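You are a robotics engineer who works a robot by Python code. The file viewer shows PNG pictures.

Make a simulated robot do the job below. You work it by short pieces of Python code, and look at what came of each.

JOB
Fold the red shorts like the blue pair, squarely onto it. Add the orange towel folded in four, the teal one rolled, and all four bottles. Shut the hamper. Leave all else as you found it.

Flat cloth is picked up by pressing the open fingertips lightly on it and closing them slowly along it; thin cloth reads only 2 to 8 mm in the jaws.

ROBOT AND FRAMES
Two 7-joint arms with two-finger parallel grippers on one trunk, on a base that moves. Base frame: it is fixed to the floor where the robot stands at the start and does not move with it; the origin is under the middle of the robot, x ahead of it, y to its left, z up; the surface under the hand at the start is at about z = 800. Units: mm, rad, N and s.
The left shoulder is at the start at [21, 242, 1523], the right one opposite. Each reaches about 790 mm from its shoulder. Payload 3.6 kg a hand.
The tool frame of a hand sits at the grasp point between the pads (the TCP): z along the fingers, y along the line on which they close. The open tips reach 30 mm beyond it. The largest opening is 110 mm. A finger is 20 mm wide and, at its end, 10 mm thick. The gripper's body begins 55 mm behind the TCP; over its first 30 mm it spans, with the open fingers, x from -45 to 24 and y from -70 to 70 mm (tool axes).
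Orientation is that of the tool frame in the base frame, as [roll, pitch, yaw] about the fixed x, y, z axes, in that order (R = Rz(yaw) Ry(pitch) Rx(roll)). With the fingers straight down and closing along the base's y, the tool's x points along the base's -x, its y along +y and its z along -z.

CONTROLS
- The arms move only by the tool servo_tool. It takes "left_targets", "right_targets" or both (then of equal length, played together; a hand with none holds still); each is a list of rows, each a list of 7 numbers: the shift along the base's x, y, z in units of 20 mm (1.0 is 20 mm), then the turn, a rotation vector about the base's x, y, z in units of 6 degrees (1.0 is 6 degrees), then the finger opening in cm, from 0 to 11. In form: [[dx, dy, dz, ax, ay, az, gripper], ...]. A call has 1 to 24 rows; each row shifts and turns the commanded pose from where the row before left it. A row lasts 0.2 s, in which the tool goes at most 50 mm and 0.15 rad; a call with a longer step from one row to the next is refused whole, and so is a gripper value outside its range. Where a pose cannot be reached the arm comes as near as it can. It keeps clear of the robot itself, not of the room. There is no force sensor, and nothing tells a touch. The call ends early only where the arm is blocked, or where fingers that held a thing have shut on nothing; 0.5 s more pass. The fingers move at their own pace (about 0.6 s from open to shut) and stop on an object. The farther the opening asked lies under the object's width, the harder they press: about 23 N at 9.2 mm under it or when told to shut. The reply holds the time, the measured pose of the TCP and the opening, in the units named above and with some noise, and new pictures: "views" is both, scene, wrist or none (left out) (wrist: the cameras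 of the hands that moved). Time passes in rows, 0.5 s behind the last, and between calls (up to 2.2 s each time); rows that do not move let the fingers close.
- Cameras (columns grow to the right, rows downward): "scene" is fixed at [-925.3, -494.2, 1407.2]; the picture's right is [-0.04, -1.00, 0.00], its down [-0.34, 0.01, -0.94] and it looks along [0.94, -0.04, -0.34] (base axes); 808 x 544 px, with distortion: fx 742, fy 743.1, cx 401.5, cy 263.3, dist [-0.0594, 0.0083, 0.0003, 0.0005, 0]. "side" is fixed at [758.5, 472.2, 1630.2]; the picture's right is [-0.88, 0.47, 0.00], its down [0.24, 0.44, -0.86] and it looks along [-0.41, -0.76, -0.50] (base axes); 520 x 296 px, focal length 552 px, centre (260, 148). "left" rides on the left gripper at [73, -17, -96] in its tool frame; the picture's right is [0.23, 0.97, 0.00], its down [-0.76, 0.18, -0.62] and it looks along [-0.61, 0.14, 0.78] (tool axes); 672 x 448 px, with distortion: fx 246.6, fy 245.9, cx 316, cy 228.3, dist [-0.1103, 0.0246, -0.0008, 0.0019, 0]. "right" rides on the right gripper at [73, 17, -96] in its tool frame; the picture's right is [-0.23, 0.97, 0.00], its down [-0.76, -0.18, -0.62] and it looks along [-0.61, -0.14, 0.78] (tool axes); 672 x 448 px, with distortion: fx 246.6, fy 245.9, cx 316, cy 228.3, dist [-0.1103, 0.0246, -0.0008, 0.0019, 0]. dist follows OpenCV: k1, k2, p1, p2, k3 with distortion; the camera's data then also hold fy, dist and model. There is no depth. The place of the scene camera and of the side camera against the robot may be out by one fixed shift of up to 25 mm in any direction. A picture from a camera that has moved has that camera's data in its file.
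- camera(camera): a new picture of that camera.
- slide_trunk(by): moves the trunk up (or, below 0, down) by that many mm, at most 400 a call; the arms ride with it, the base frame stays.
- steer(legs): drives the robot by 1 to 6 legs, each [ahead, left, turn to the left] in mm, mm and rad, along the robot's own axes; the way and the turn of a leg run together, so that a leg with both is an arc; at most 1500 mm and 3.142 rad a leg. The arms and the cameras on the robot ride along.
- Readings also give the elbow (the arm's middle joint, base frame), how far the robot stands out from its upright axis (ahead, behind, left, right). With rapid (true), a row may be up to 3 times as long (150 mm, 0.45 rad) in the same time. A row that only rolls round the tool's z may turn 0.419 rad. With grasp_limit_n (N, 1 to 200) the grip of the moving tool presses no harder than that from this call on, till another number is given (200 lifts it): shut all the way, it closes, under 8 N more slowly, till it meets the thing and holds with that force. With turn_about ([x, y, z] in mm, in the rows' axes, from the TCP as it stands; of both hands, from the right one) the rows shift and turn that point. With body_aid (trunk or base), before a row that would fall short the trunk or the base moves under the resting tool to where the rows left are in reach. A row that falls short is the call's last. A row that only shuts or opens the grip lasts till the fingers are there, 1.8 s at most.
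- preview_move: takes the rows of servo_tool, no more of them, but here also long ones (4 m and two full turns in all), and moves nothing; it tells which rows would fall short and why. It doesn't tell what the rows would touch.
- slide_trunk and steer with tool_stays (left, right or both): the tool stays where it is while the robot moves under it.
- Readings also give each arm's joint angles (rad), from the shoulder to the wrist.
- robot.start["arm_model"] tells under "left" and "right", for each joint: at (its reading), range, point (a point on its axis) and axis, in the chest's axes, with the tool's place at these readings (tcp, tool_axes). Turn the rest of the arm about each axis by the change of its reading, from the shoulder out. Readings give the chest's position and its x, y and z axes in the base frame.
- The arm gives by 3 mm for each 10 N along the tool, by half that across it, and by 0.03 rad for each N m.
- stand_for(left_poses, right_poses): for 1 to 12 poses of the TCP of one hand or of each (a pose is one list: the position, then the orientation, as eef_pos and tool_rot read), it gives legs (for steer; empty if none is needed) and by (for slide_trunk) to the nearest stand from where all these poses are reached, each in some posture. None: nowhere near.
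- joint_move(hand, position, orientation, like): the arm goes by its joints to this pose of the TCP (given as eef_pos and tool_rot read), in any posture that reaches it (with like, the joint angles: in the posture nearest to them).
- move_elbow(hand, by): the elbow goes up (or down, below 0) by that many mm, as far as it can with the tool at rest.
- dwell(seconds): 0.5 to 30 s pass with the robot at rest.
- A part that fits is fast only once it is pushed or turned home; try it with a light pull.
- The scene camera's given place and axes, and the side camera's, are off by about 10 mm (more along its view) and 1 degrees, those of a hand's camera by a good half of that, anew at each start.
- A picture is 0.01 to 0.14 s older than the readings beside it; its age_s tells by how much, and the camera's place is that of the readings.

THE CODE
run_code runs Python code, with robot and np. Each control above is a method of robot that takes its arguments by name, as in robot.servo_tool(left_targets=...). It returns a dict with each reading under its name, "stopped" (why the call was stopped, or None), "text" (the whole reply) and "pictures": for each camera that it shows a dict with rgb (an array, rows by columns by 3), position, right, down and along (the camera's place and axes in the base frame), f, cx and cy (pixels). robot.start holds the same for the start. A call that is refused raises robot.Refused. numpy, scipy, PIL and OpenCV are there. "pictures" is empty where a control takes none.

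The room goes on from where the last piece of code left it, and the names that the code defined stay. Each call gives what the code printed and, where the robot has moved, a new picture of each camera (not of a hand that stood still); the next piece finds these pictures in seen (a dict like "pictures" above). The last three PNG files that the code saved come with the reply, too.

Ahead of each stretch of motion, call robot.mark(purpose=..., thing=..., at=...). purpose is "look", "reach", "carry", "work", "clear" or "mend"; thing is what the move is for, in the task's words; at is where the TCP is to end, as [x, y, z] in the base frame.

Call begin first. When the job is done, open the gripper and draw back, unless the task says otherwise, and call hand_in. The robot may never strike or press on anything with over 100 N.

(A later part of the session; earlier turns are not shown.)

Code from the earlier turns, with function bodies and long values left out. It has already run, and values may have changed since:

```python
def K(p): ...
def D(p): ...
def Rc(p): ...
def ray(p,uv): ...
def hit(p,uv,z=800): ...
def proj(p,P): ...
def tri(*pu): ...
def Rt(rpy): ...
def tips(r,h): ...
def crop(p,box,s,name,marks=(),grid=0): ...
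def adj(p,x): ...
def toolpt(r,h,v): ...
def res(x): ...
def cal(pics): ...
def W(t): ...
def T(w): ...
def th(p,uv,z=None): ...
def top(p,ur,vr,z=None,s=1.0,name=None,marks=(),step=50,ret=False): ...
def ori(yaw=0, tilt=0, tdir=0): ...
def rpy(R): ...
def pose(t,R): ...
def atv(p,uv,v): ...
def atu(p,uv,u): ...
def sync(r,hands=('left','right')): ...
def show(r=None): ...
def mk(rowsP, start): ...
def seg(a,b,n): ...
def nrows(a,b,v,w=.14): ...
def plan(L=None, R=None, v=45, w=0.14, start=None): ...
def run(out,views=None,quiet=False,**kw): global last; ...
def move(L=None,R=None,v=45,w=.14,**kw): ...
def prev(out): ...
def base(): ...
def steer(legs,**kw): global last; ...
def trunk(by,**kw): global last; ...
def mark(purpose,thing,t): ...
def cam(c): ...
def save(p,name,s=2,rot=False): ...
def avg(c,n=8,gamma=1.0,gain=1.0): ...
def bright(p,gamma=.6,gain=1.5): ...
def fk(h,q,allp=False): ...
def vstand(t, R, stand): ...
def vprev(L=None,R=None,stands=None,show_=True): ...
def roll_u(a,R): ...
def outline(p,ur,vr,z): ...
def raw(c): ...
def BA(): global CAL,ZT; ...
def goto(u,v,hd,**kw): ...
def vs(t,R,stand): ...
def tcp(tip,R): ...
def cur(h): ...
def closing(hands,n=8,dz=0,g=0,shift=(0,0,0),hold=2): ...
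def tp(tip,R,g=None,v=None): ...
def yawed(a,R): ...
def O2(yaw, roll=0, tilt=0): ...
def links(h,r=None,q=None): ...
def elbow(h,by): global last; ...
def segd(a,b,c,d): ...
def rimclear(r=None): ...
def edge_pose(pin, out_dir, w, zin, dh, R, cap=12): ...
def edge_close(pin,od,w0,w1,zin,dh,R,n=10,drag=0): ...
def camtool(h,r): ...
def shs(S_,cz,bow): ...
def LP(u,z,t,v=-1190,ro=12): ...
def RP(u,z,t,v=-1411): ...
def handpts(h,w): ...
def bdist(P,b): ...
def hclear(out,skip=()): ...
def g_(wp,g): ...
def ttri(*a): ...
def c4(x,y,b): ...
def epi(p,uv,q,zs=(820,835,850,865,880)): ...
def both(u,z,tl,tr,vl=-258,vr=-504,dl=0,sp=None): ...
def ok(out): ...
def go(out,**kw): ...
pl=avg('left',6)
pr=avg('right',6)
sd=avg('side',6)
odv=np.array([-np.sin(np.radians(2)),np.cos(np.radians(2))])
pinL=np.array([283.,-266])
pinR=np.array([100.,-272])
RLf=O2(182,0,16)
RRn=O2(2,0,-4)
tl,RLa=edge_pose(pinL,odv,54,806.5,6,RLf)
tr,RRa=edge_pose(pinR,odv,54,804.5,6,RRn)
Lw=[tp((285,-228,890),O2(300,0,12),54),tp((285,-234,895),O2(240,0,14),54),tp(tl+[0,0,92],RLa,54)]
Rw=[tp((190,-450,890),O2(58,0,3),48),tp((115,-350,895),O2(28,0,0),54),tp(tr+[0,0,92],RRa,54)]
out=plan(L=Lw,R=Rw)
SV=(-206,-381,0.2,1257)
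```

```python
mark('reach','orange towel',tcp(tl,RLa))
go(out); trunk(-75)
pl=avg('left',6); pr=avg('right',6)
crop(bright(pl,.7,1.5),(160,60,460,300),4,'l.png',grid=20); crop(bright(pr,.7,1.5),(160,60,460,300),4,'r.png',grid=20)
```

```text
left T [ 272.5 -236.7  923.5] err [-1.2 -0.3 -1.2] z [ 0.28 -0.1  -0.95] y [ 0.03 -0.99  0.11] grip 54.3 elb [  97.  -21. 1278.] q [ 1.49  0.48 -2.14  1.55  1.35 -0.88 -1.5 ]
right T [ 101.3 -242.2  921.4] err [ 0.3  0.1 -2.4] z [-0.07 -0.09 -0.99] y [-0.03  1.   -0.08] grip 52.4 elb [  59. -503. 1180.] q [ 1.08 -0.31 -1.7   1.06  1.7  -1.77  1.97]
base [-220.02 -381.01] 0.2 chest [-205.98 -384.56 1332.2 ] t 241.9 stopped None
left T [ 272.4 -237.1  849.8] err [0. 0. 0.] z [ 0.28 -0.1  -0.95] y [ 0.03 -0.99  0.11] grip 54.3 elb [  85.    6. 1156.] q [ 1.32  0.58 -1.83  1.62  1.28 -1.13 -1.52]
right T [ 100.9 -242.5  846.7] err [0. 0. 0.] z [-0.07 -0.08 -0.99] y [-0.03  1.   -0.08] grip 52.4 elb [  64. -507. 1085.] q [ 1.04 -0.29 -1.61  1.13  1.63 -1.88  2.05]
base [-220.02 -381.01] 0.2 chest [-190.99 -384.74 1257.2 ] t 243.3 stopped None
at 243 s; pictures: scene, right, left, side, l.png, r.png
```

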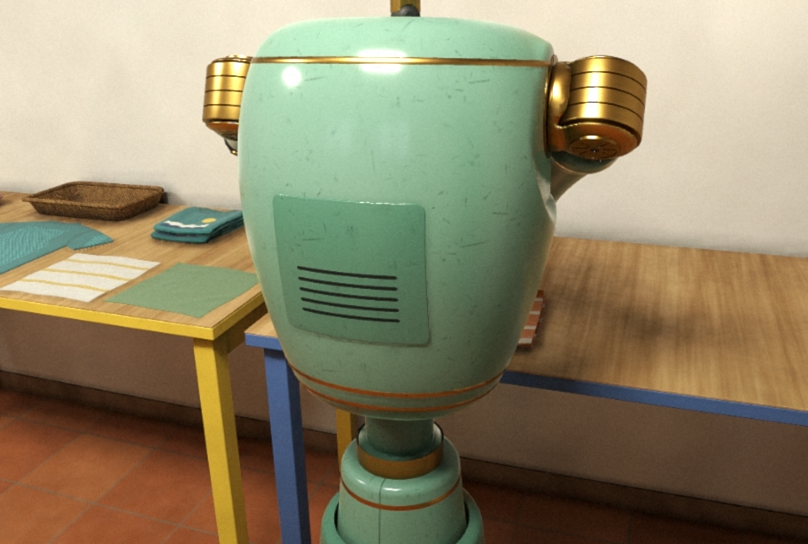

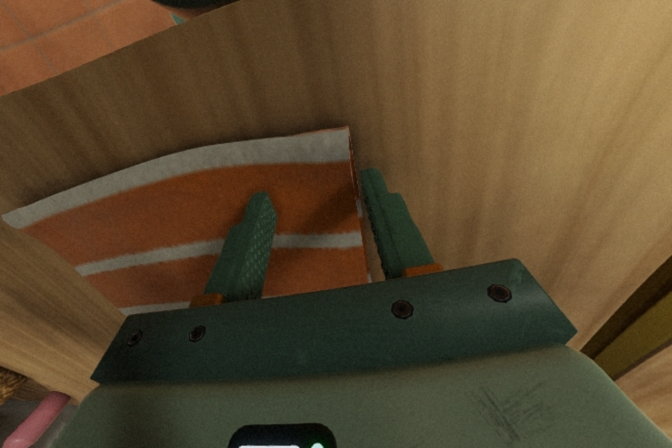

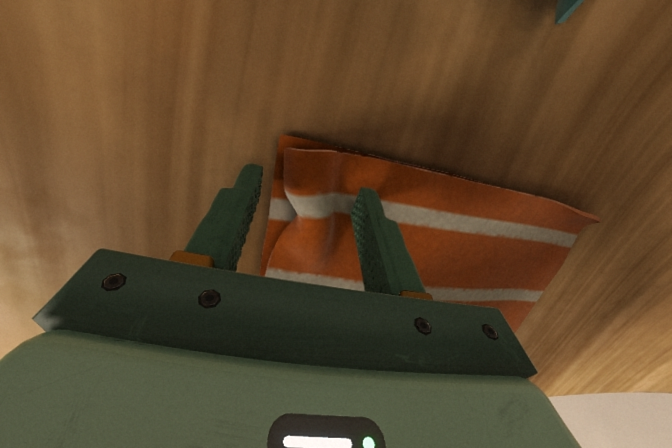

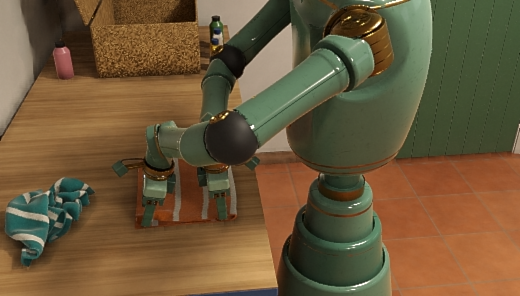

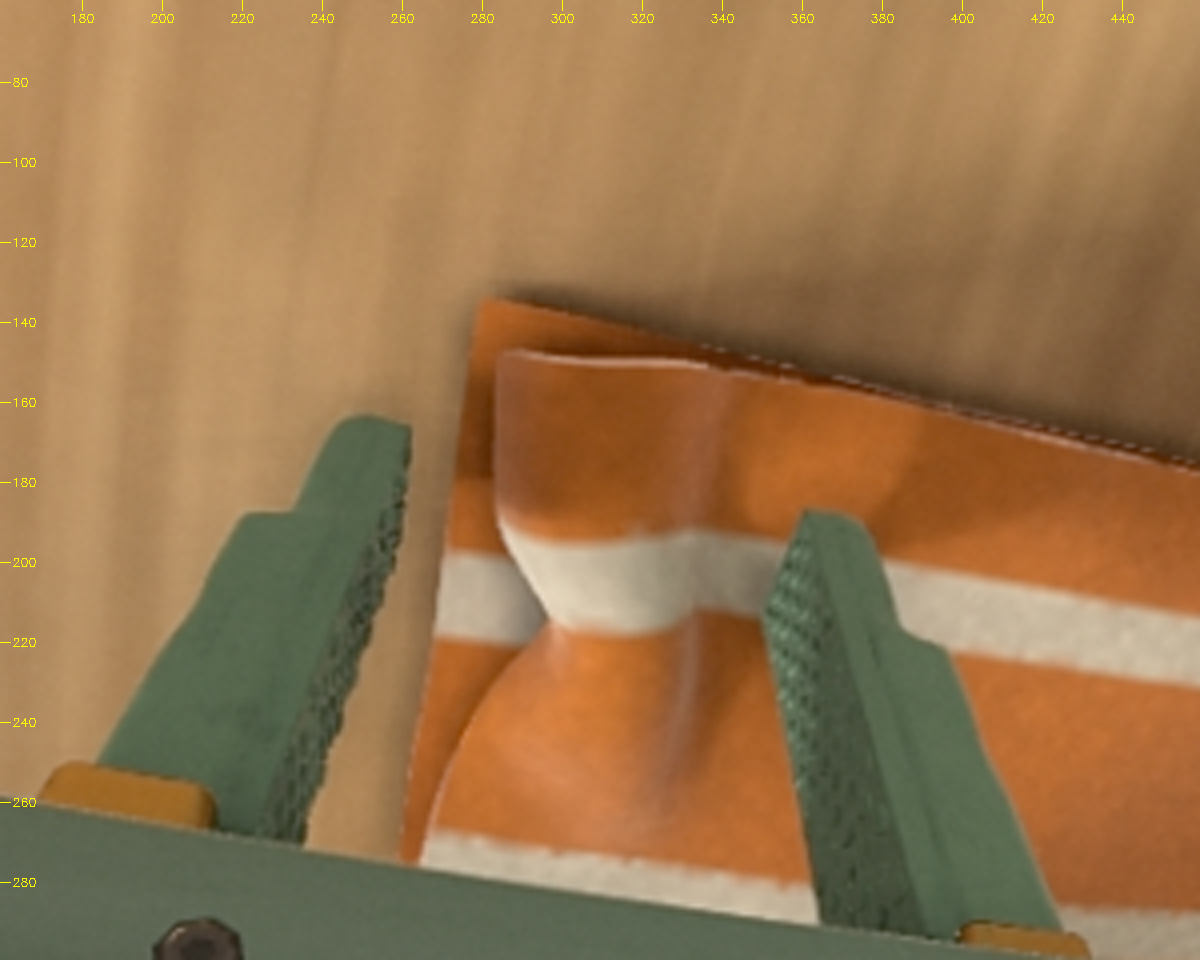

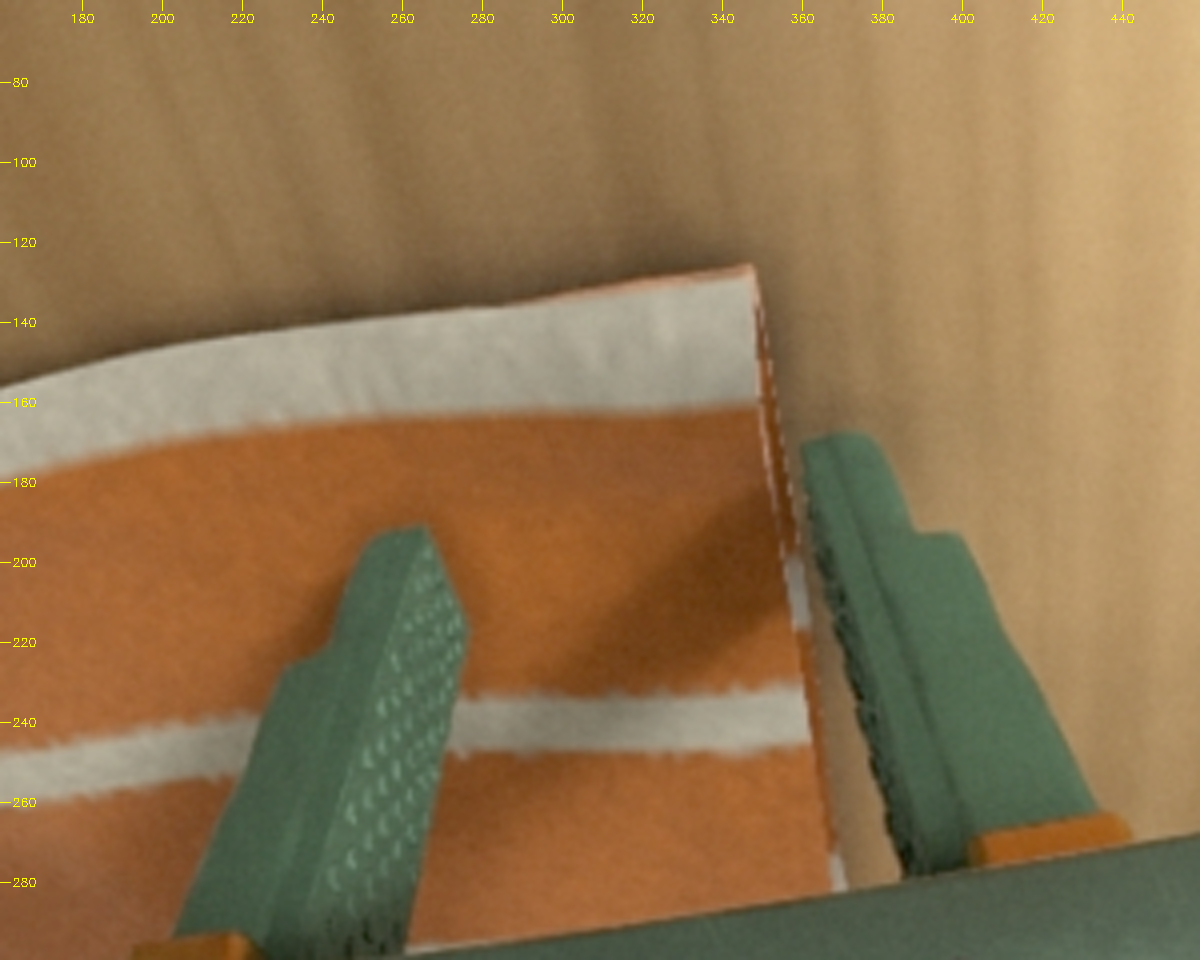

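```python
move(L=[tp(tl+[0,0,5],RLa,54,8)],R=[tp(tr+[0,0,5],RRa,54,8)])
move(L=[tp(tl+[0,0,-1],RLa,54,3)],R=[tp(tr+[0,0,-1],RRa,54,3)])
```

```text
left T [ 273.4 -235.7  836.6] err [-0.3  0.7 -1.1] z [ 0.28 -0.09 -0.96] y [ 0.04 -0.99  0.11] grip 54.3 elb [  85.    1. 1149.] q [ 1.3   0.57 -1.83  1.58  1.26 -1.1  -1.53]
right T [ 101.5 -242.8  836.5] err [ 0.4 -0.5 -0.3] z [-0.06 -0.09 -0.99] y [-0.04  1.   -0.09] grip 52.4 elb [  61. -505. 1081.] q [ 1.02 -0.3  -1.62  1.1   1.6  -1.86  2.02]
base [-220.02 -381.01] 0.2 chest [-190.6  -384.37 1257.  ] t 244.3 stopped None
left T [ 273.7 -236.1  834.7] err [0.  0.3 3. ] z [ 0.28 -0.09 -0.96] y [ 0.04 -0.99  0.1 ] grip 54.3 elb [  85.    0. 1148.] q [ 1.29  0.56 -1.83  1.57  1.26 -1.1  -1.53]
right T [ 100.7 -242.8  831.9] err [-0.4 -0.5  1.1] z [-0.06 -0.09 -0.99] y [-0.04  1.   -0.09] grip 52.6 elb [  58. -503. 1080.] q [ 1.01 -0.31 -1.62  1.08  1.58 -1.84  2.  ]
base [-220.02 -381.01] 0.2 chest [-191.83 -385.06 1257.3 ] t 245.1 stopped None
at 245 s; pictures: scene, right, left, side
```

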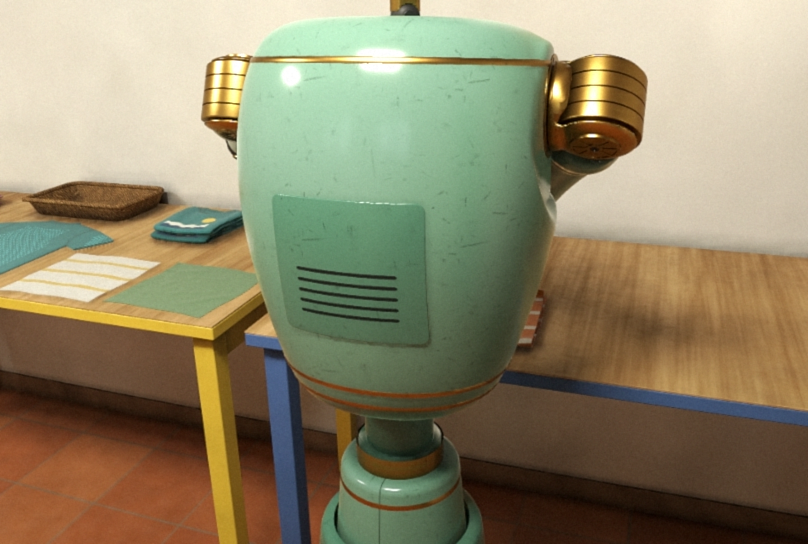

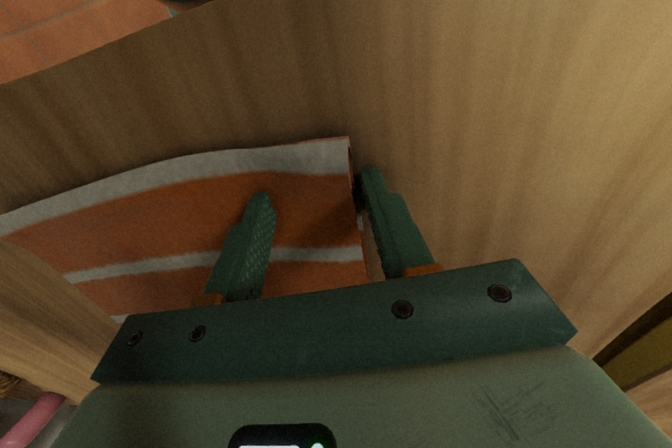

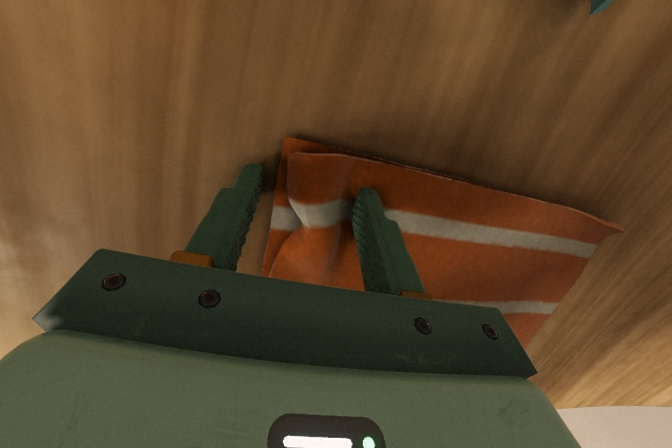

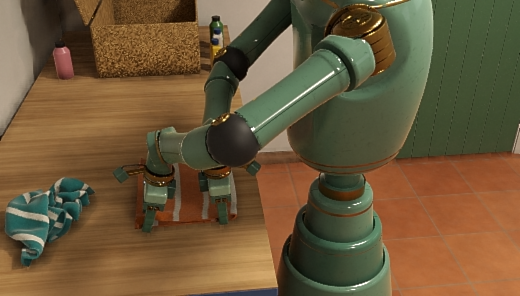

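```python
out={'left':edge_close(pinL,odv,54,8,807,5,RLf,n=9,drag=0),'right':edge_close(pinR,odv,54,8,803,5,RRn,n=9,drag=0)}
go(out)
pl=avg('left',6); pr=avg('right',6)
crop(bright(pl,.7,1.5),(160,60,460,300),4,'l.png',grid=20); crop(bright(pr,.7,1.5),(160,60,460,300),4,'r.png',grid=20)
```

```text
left T [ 274.4 -255.5  834.9] err [0.  0.6 0.6] z [ 0.28 -0.2  -0.94] y [ 0.04 -0.97  0.22] grip 8.6 elb [  81.    2. 1141.] q [ 1.26  0.57 -1.79  1.56  1.25 -0.98 -1.58]
right T [ 102.2 -260.9  832.5] err [0.4 1.  1. ] z [-0.06 -0.21 -0.98] y [-0.04  0.98 -0.2 ] grip 8.7 elb [  60. -499. 1084.] q [ 1.03 -0.33 -1.66  1.06  1.67 -1.96  2.07]
base [-220.02 -381.01] 0.2 chest [-190.86 -384.79 1257.1 ] t 247.6 stopped None
at 248 s; pictures: scene, right, left, side, l.png, r.png
```

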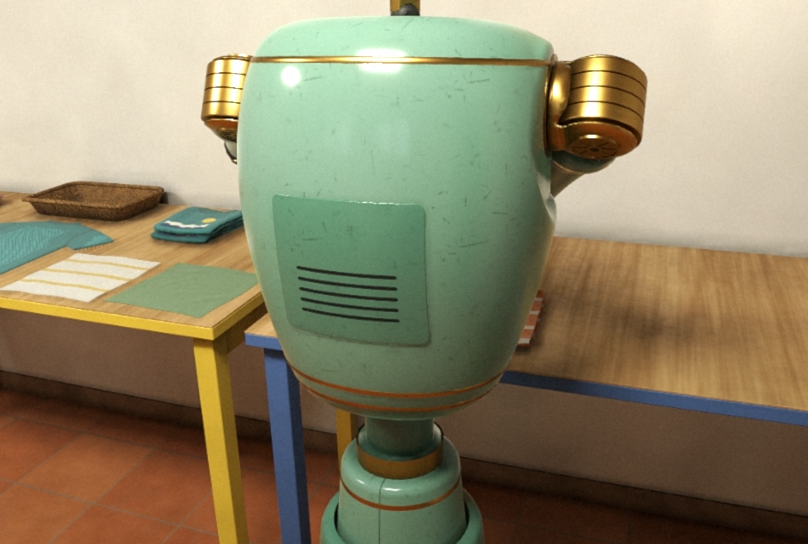

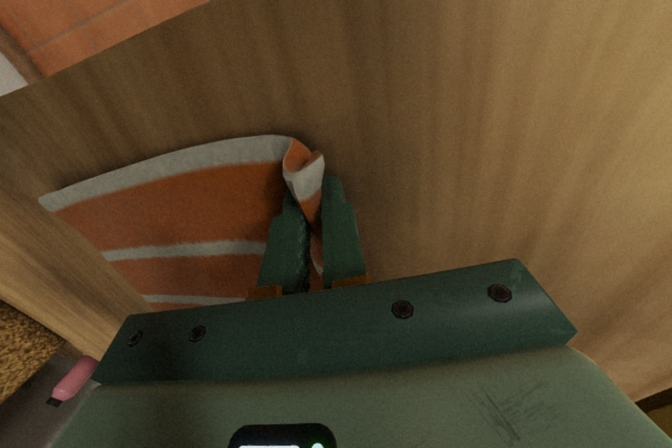

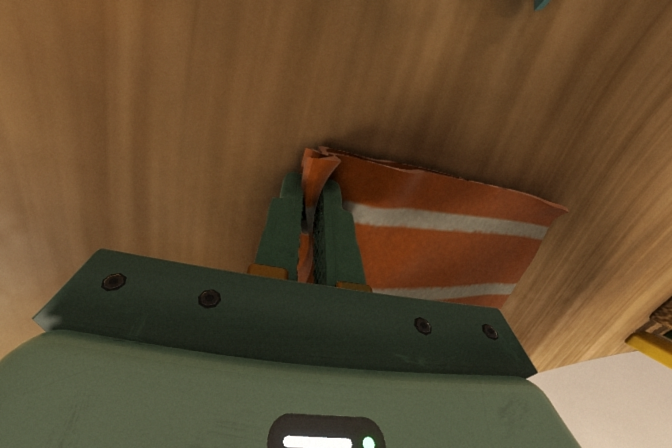

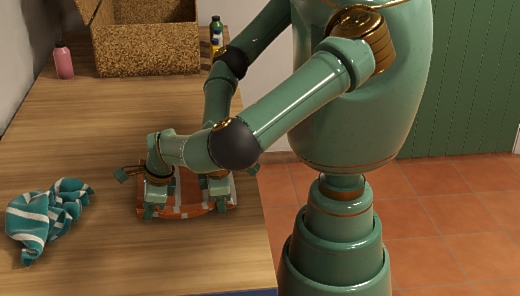

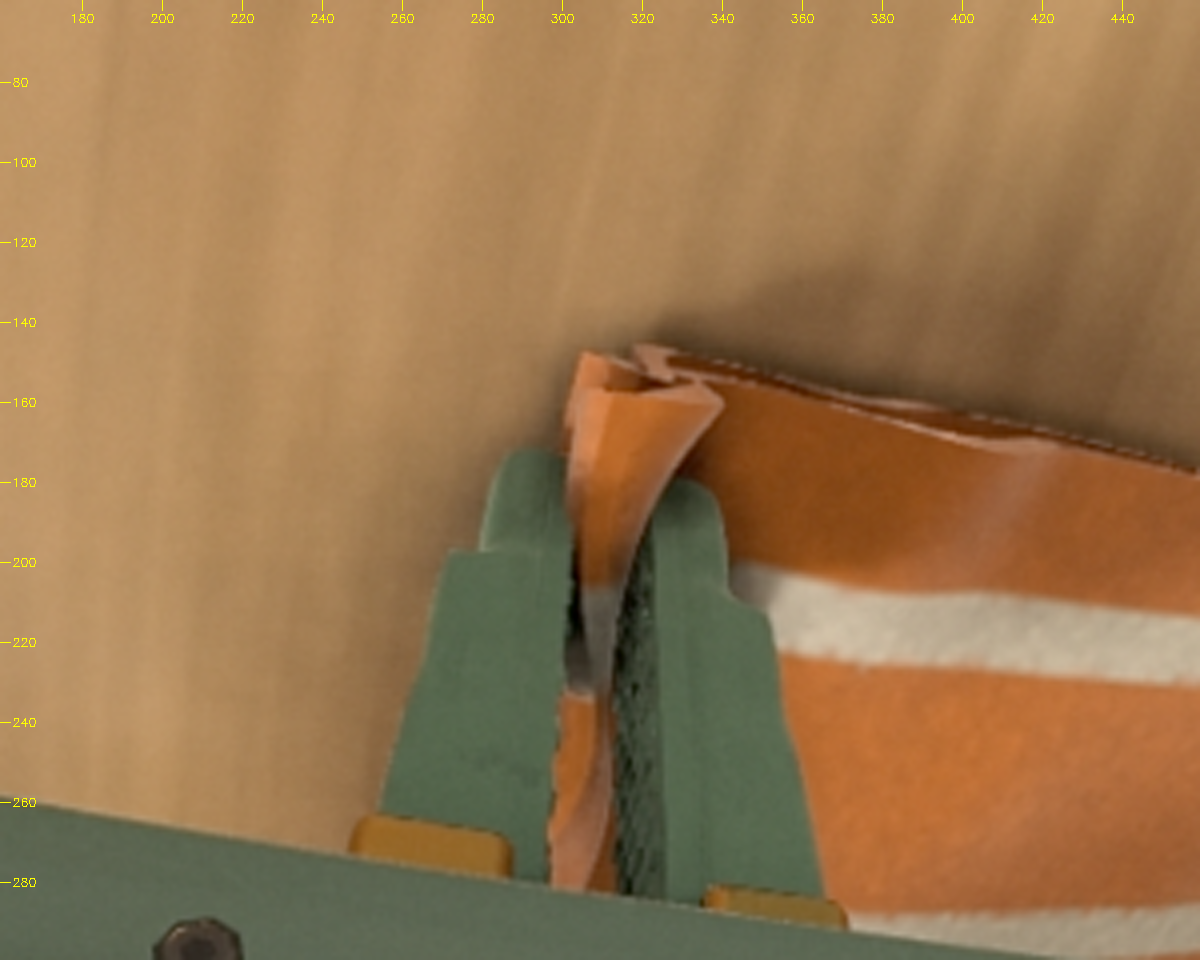

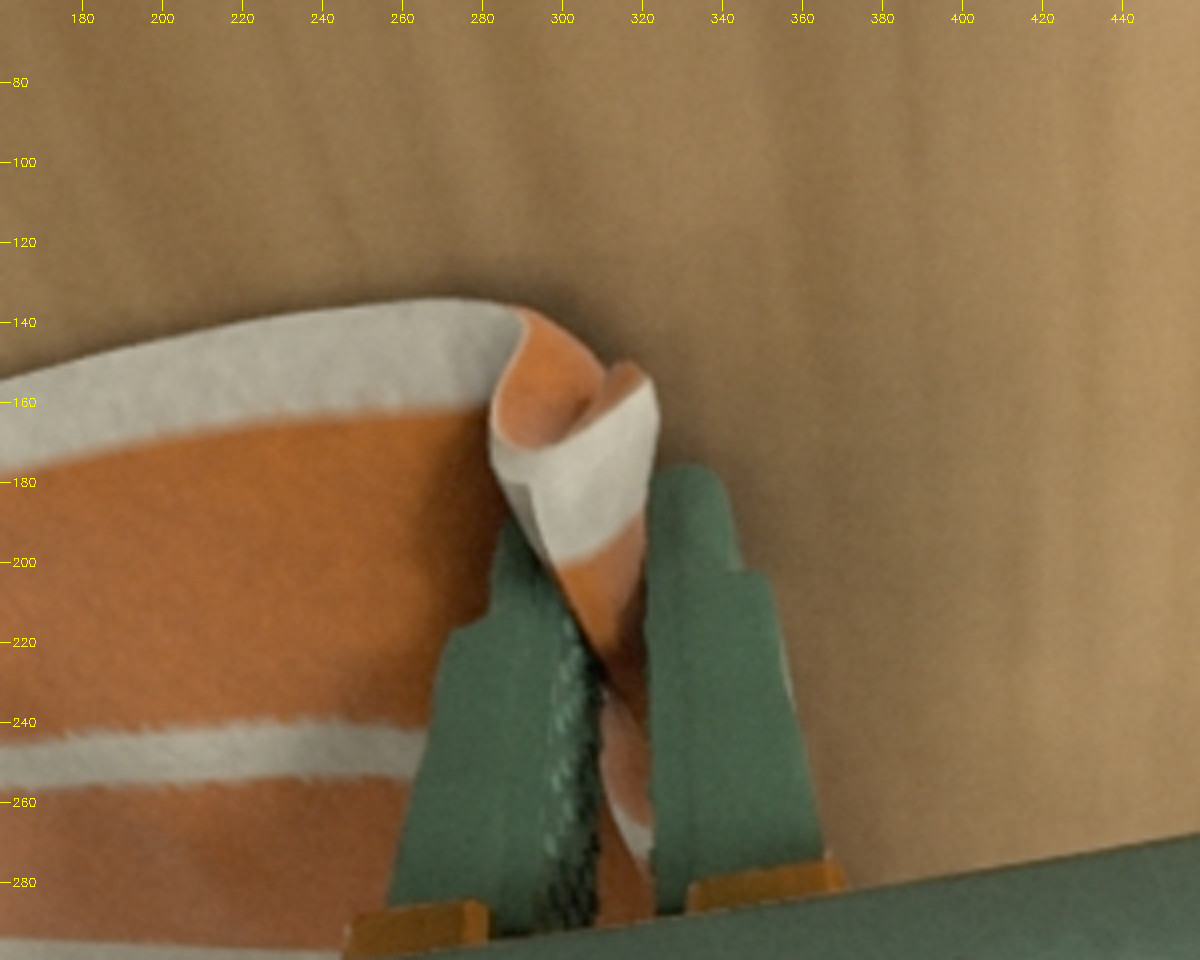

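```python
def fl(v,z,roll,sp=None):
    du=(-262-v)*np.tan(np.radians(2))
    return tp((283+du,v,z+1),O2(182,roll,16),0,sp),tp((100+du,v-6,z),O2(2,roll,-3),0,sp)
mark('work','orange towel',tcp((290,-474,820),O2(182,0,16)))
P=[fl(-278,840,-12),fl(-320,880,-10),fl(-368,900,-6),fl(-405,888,-3),fl(-440,860,0)]
out=plan(L=[p[0] for p in P],R=[p[1] for p in P],v=22); print(len(out['left']))
go(out)
pl=avg('left',6); pr=avg('right',6); sd=avg('side',6)
save(bright(pl,.7,1.5),'l.png',1.5); save(bright(pr,.7,1.5),'r.png',1.5); crop(sd,(100,90,280,250),6,'b.png',grid=20)
```

```text
13
left T [ 281.1 -439.9  888.7] err [ 0.2  0.1 -1.1] z [ 0.28 -0.   -0.96] y [ 0.03 -1.    0.01] grip 7.4 elb [ 125. -186. 1165.] q [ 1.39 -0.05 -1.82  1.18  1.51 -1.41 -1.31]
right T [ 108.4 -446.7  889.4] err [ 0.7 -0.7 -0.6] z [-0.05  0.   -1.  ] y [-0.04  1.    0.  ] grip 8.6 elb [  72. -733. 1088.] q [ 1.05  0.44 -1.5   1.96  1.67 -1.95  2.09]
base [-220.02 -381.01] 0.2 chest [-190.62 -384.59 1257.6 ] t 250.8 stopped None
at 251 s; pictures: scene, right, left, side, l.png, r.png, b.png
```

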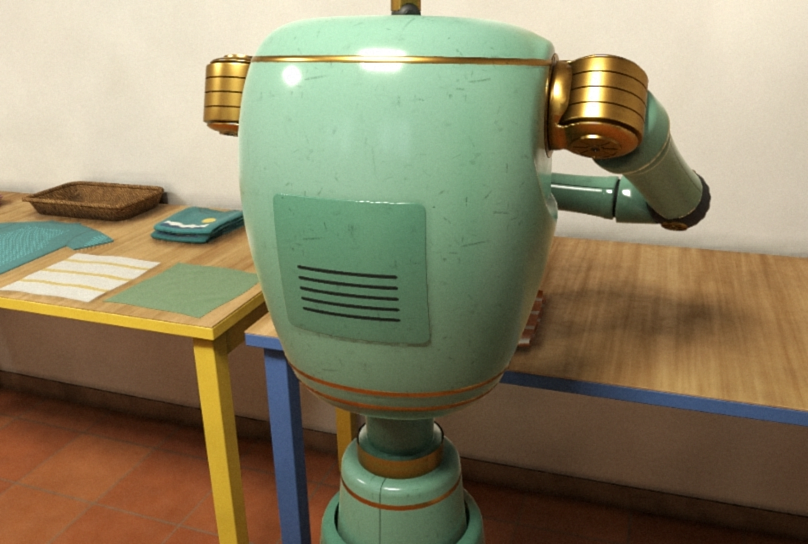

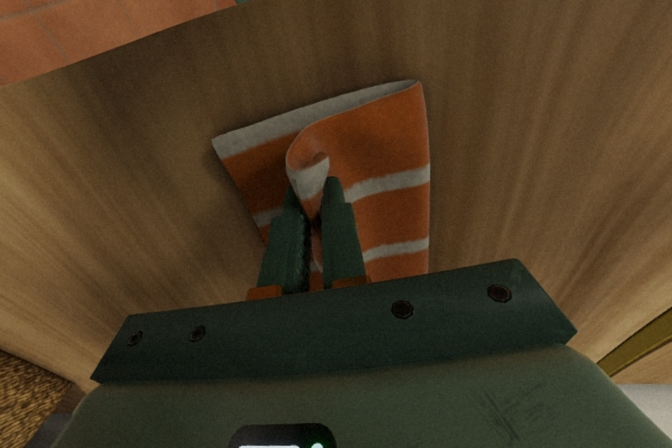

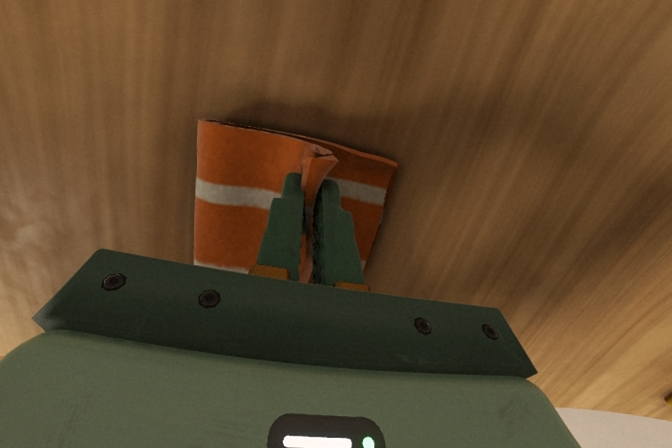

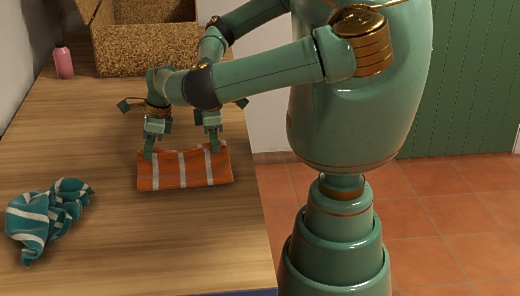

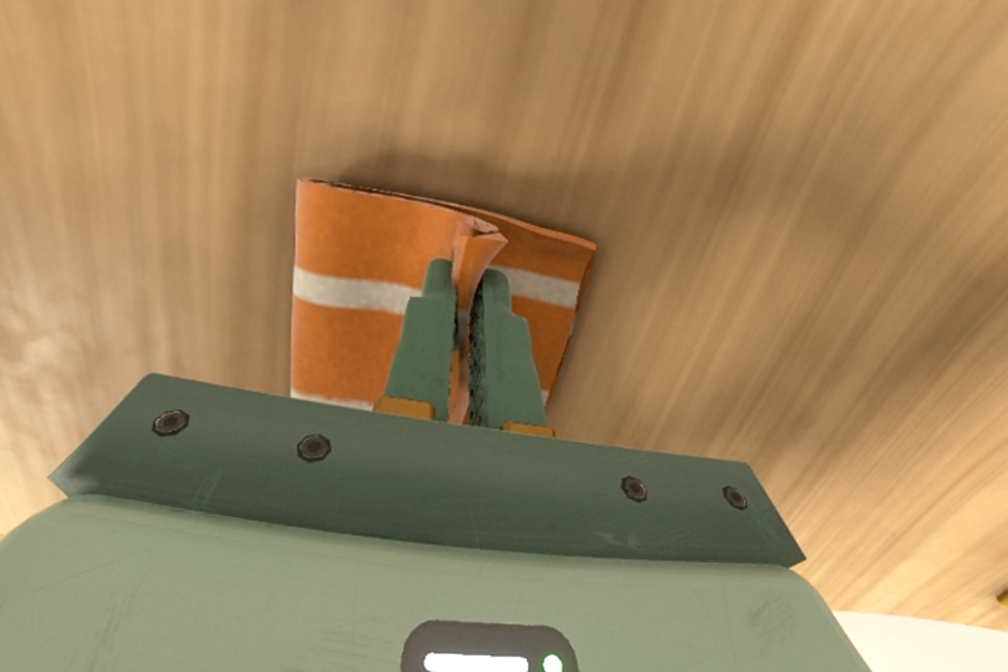

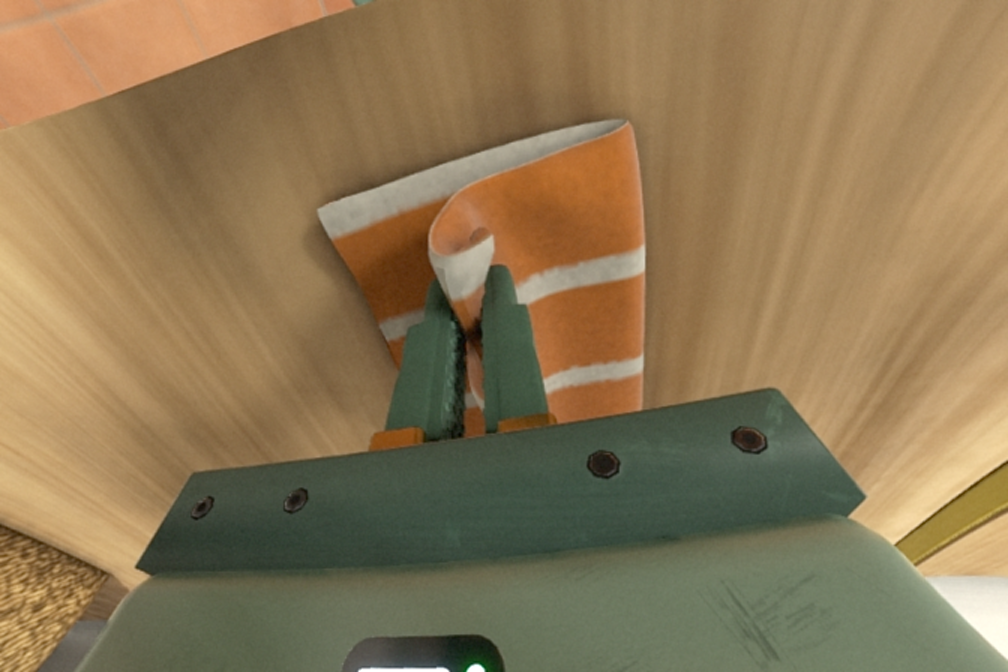

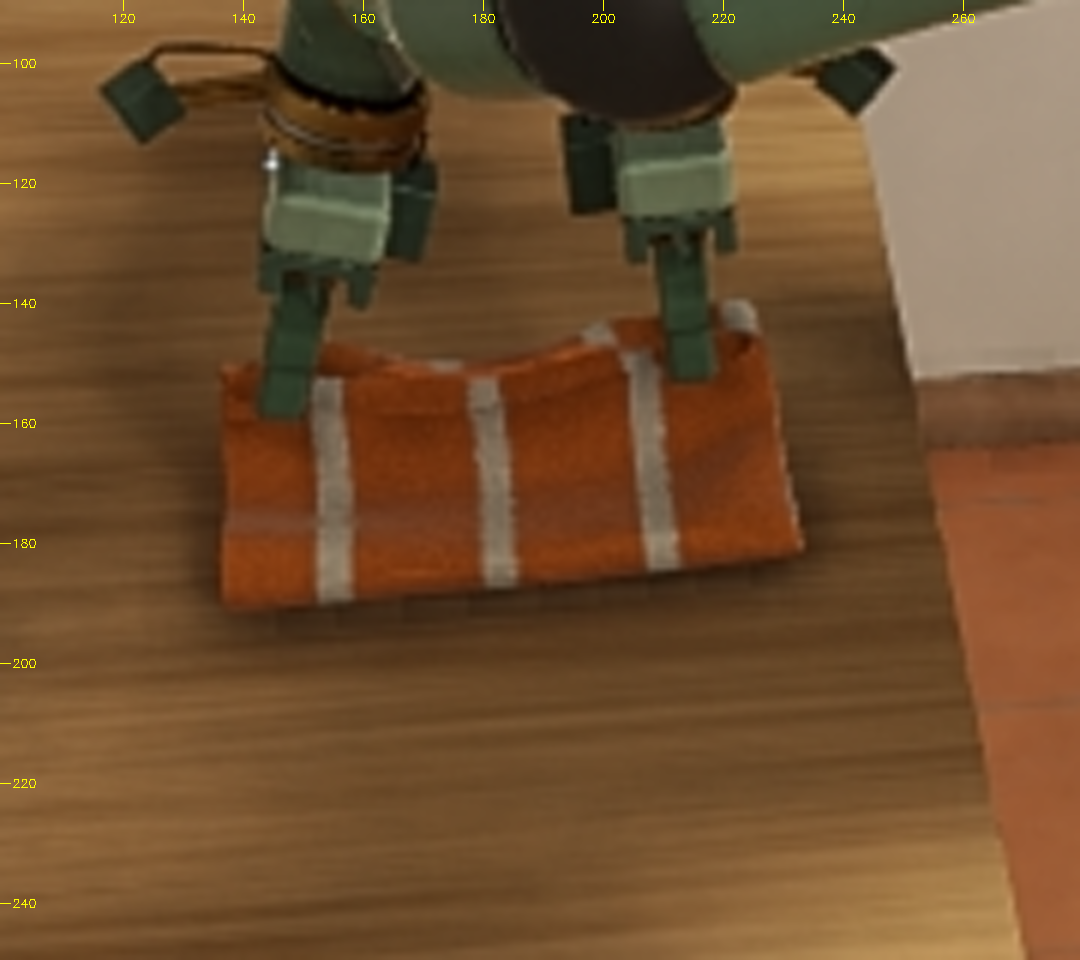

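```python
print('far corner',th(pl,(597/1.5,243/1.5),806),'far fold',th(pl,(297/1.5,181/1.5),810),th(pl,(291/1.5,390/1.5),810))
print('near corner',th(pr,(317/1.5,210/1.5),815),th(pr,(380/1.5,335/1.5),804),'near fold',th(pr,(630/1.5,122/1.5),812),th(pr,(643/1.5,400/1.5),810))
```

```text
far corner [[ 315.2  -511.14  806.  ]] far fold [[ 308.57 -359.24  810.  ]] [[ 195.78 -365.31  810.  ]]
near corner [[  72.85 -514.24  815.  ]] [[ 153.55 -514.18  804.  ]] near fold [[  65.03 -371.25  812.  ]] [[ 235.04 -356.49  810.  ]]
at 251 s; pictures: none, as the robot has not moved
```

```python
Rl=O2(182,0,18); Rr=O2(2,0,-3)
out=plan(L=[tp((291,-460,840),Rl,0,12),tp((291,-472,821),Rl,0,12),tp((291,-489,822),Rl,42,5),tp((292,-515,830),O2(182,-4,22),42,10),tp((290,-510,880),O2(182,-4,22),42)],
         R=[tp((107,-465,838),Rr,0,12),tp((107,-476,819),Rr,0,12),tp((107,-493,820),Rr,42,5),tp((108,-520,828),Rr,42,10),tp((108,-515,880),Rr,42)])
print(len(out['left']))
go(out)
pl=avg('left',6); pr=avg('right',6); sd=avg('side',6)
save(bright(pl,.7,1.5),'l.png',1.5); save(bright(pr,.7,1.5),'r.png',1.5); crop(sd,(100,90,280,250),6,'b.png',grid=20)
```

```text
14
left T [ 279.2 -507.8  906.2] err [ 0.4  0.1 -1.5] z [ 0.37 -0.07 -0.93] y [ 0.01 -1.    0.08] grip 41.6 elb [ 115. -234. 1170.] q [ 1.4  -0.21 -1.82  1.08  1.42 -1.35 -1.26]
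right T [ 109.7 -515.7  909.1] err [ 0.1 -0.7 -0.9] z [-0.05  0.   -1.  ] y [-0.04  1.    0.01] grip 42.4 elb [  51. -796. 1113.] q [ 1.08  0.67 -1.47  2.11  1.72 -1.93  2.  ]
base [-220.02 -381.01] 0.2 chest [-190.24 -385.3  1256.7 ] t 254.0 stopped None
at 254 s; pictures: scene, right, left, side, l.png, r.png, b.png
```

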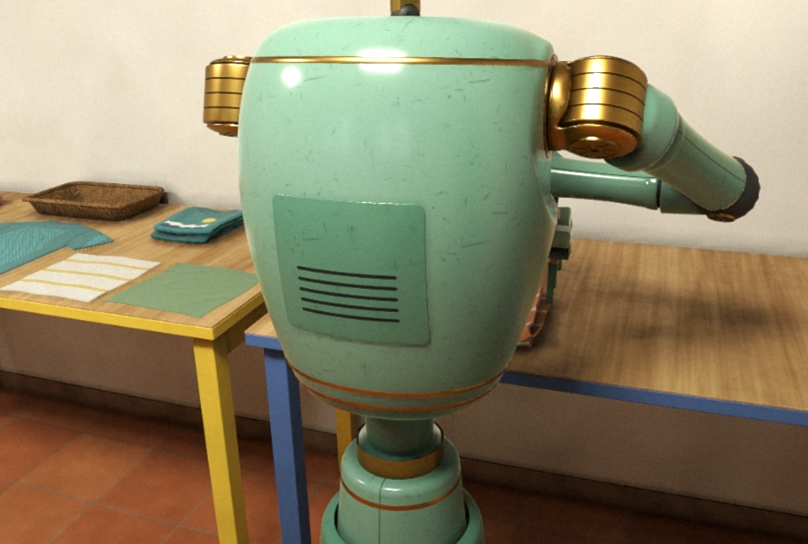

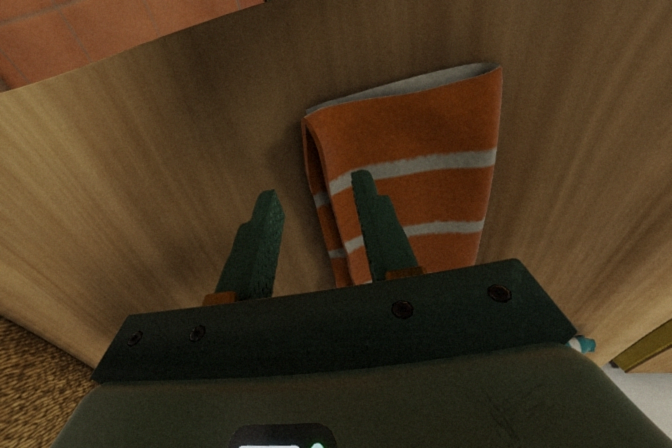

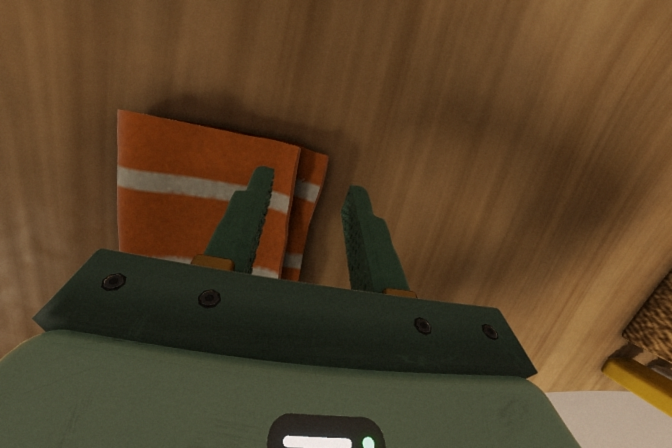

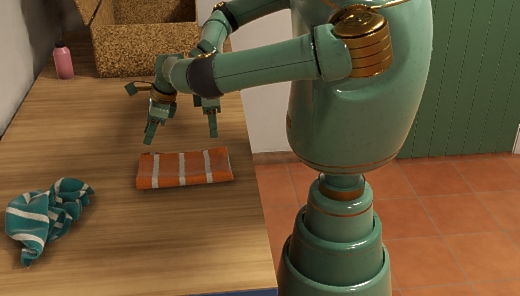

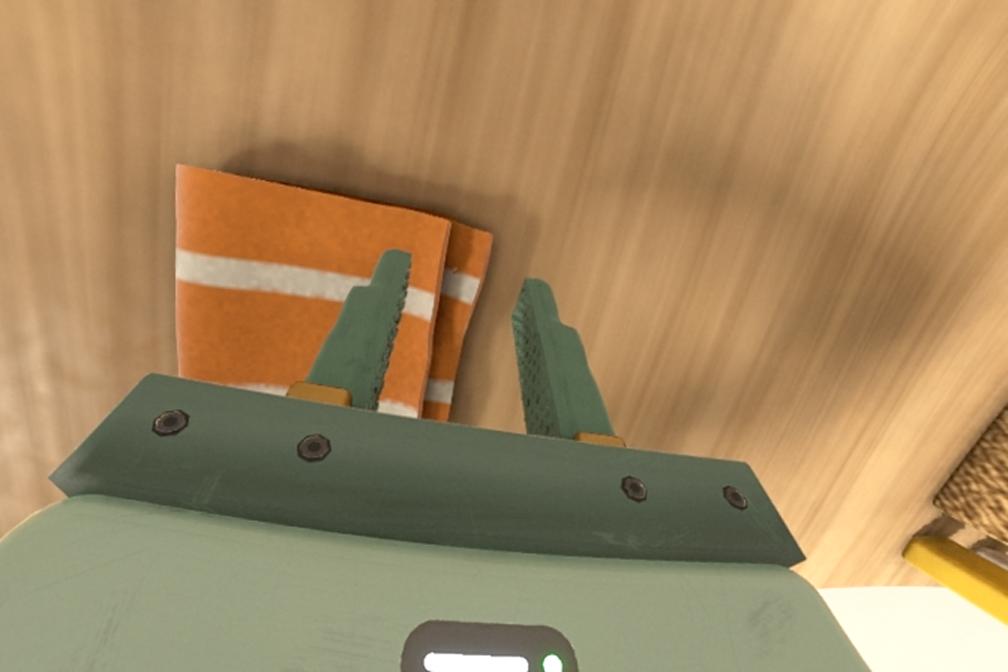

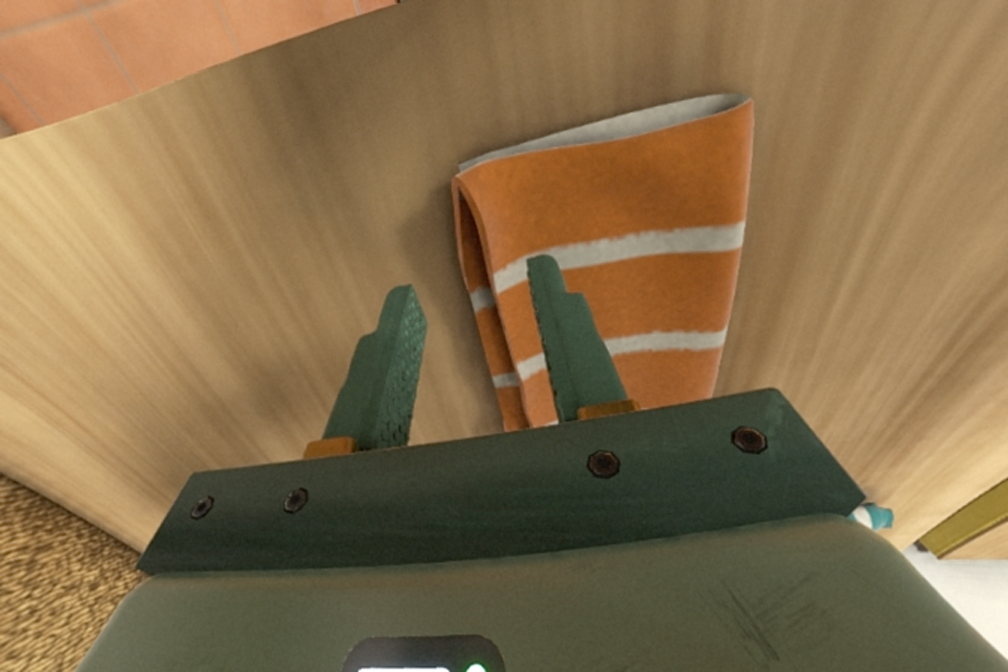

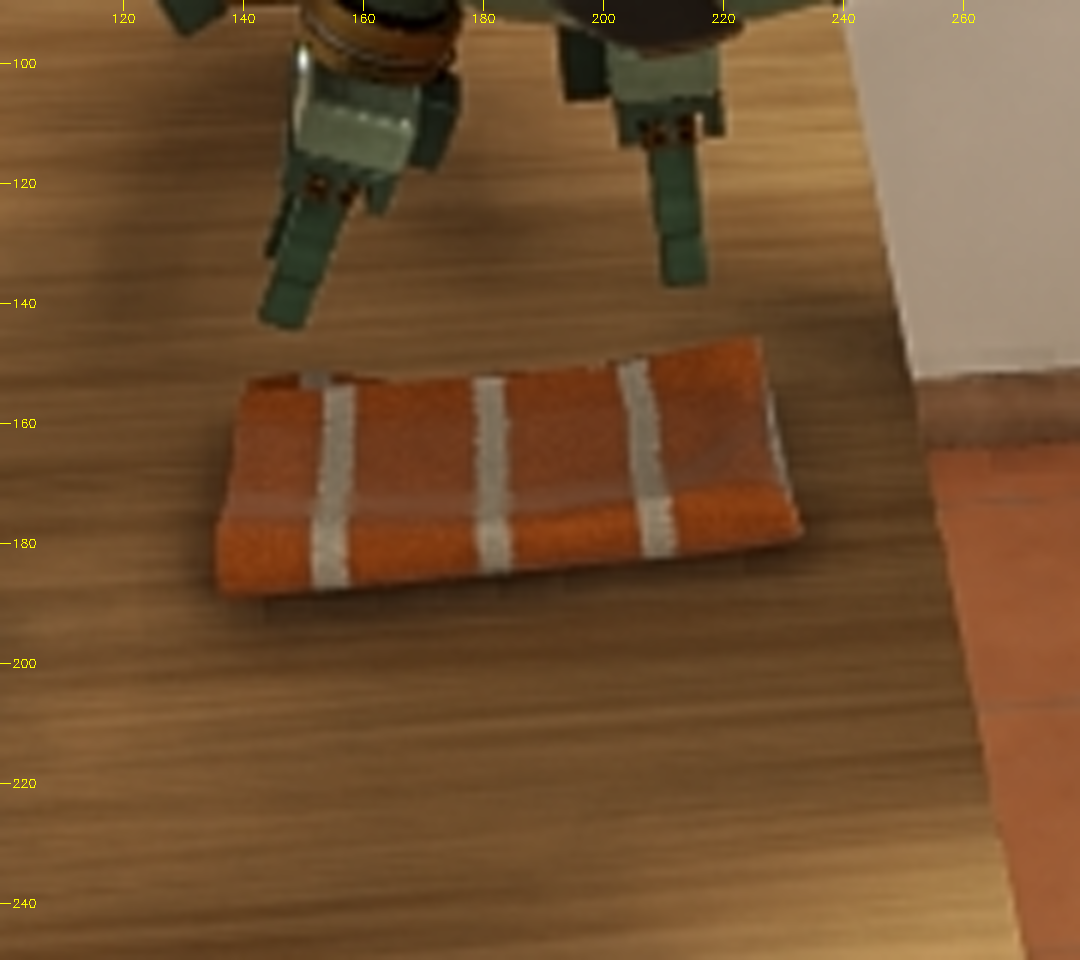

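```python
pl=avg('left',12); pr=avg('right',12)
crop(bright(pl,.7,1.5),(230,110,360,290),6,'a.png',grid=20)
top(bright(pl,.7,1.5),(40,340),(-560,-330),z=810,s=3,name='l.png'); top(bright(pr,.7,1.5),(40,340),(-560,-330),z=810,s=3,name='r.png')
print(T(pl['position']),T(pr['position']))
```

```text
[ 306.99 -486.4  1016.77] [  42.5  -499.59 1005.12]
at 254 s; pictures: a.png, l.png, r.png
```

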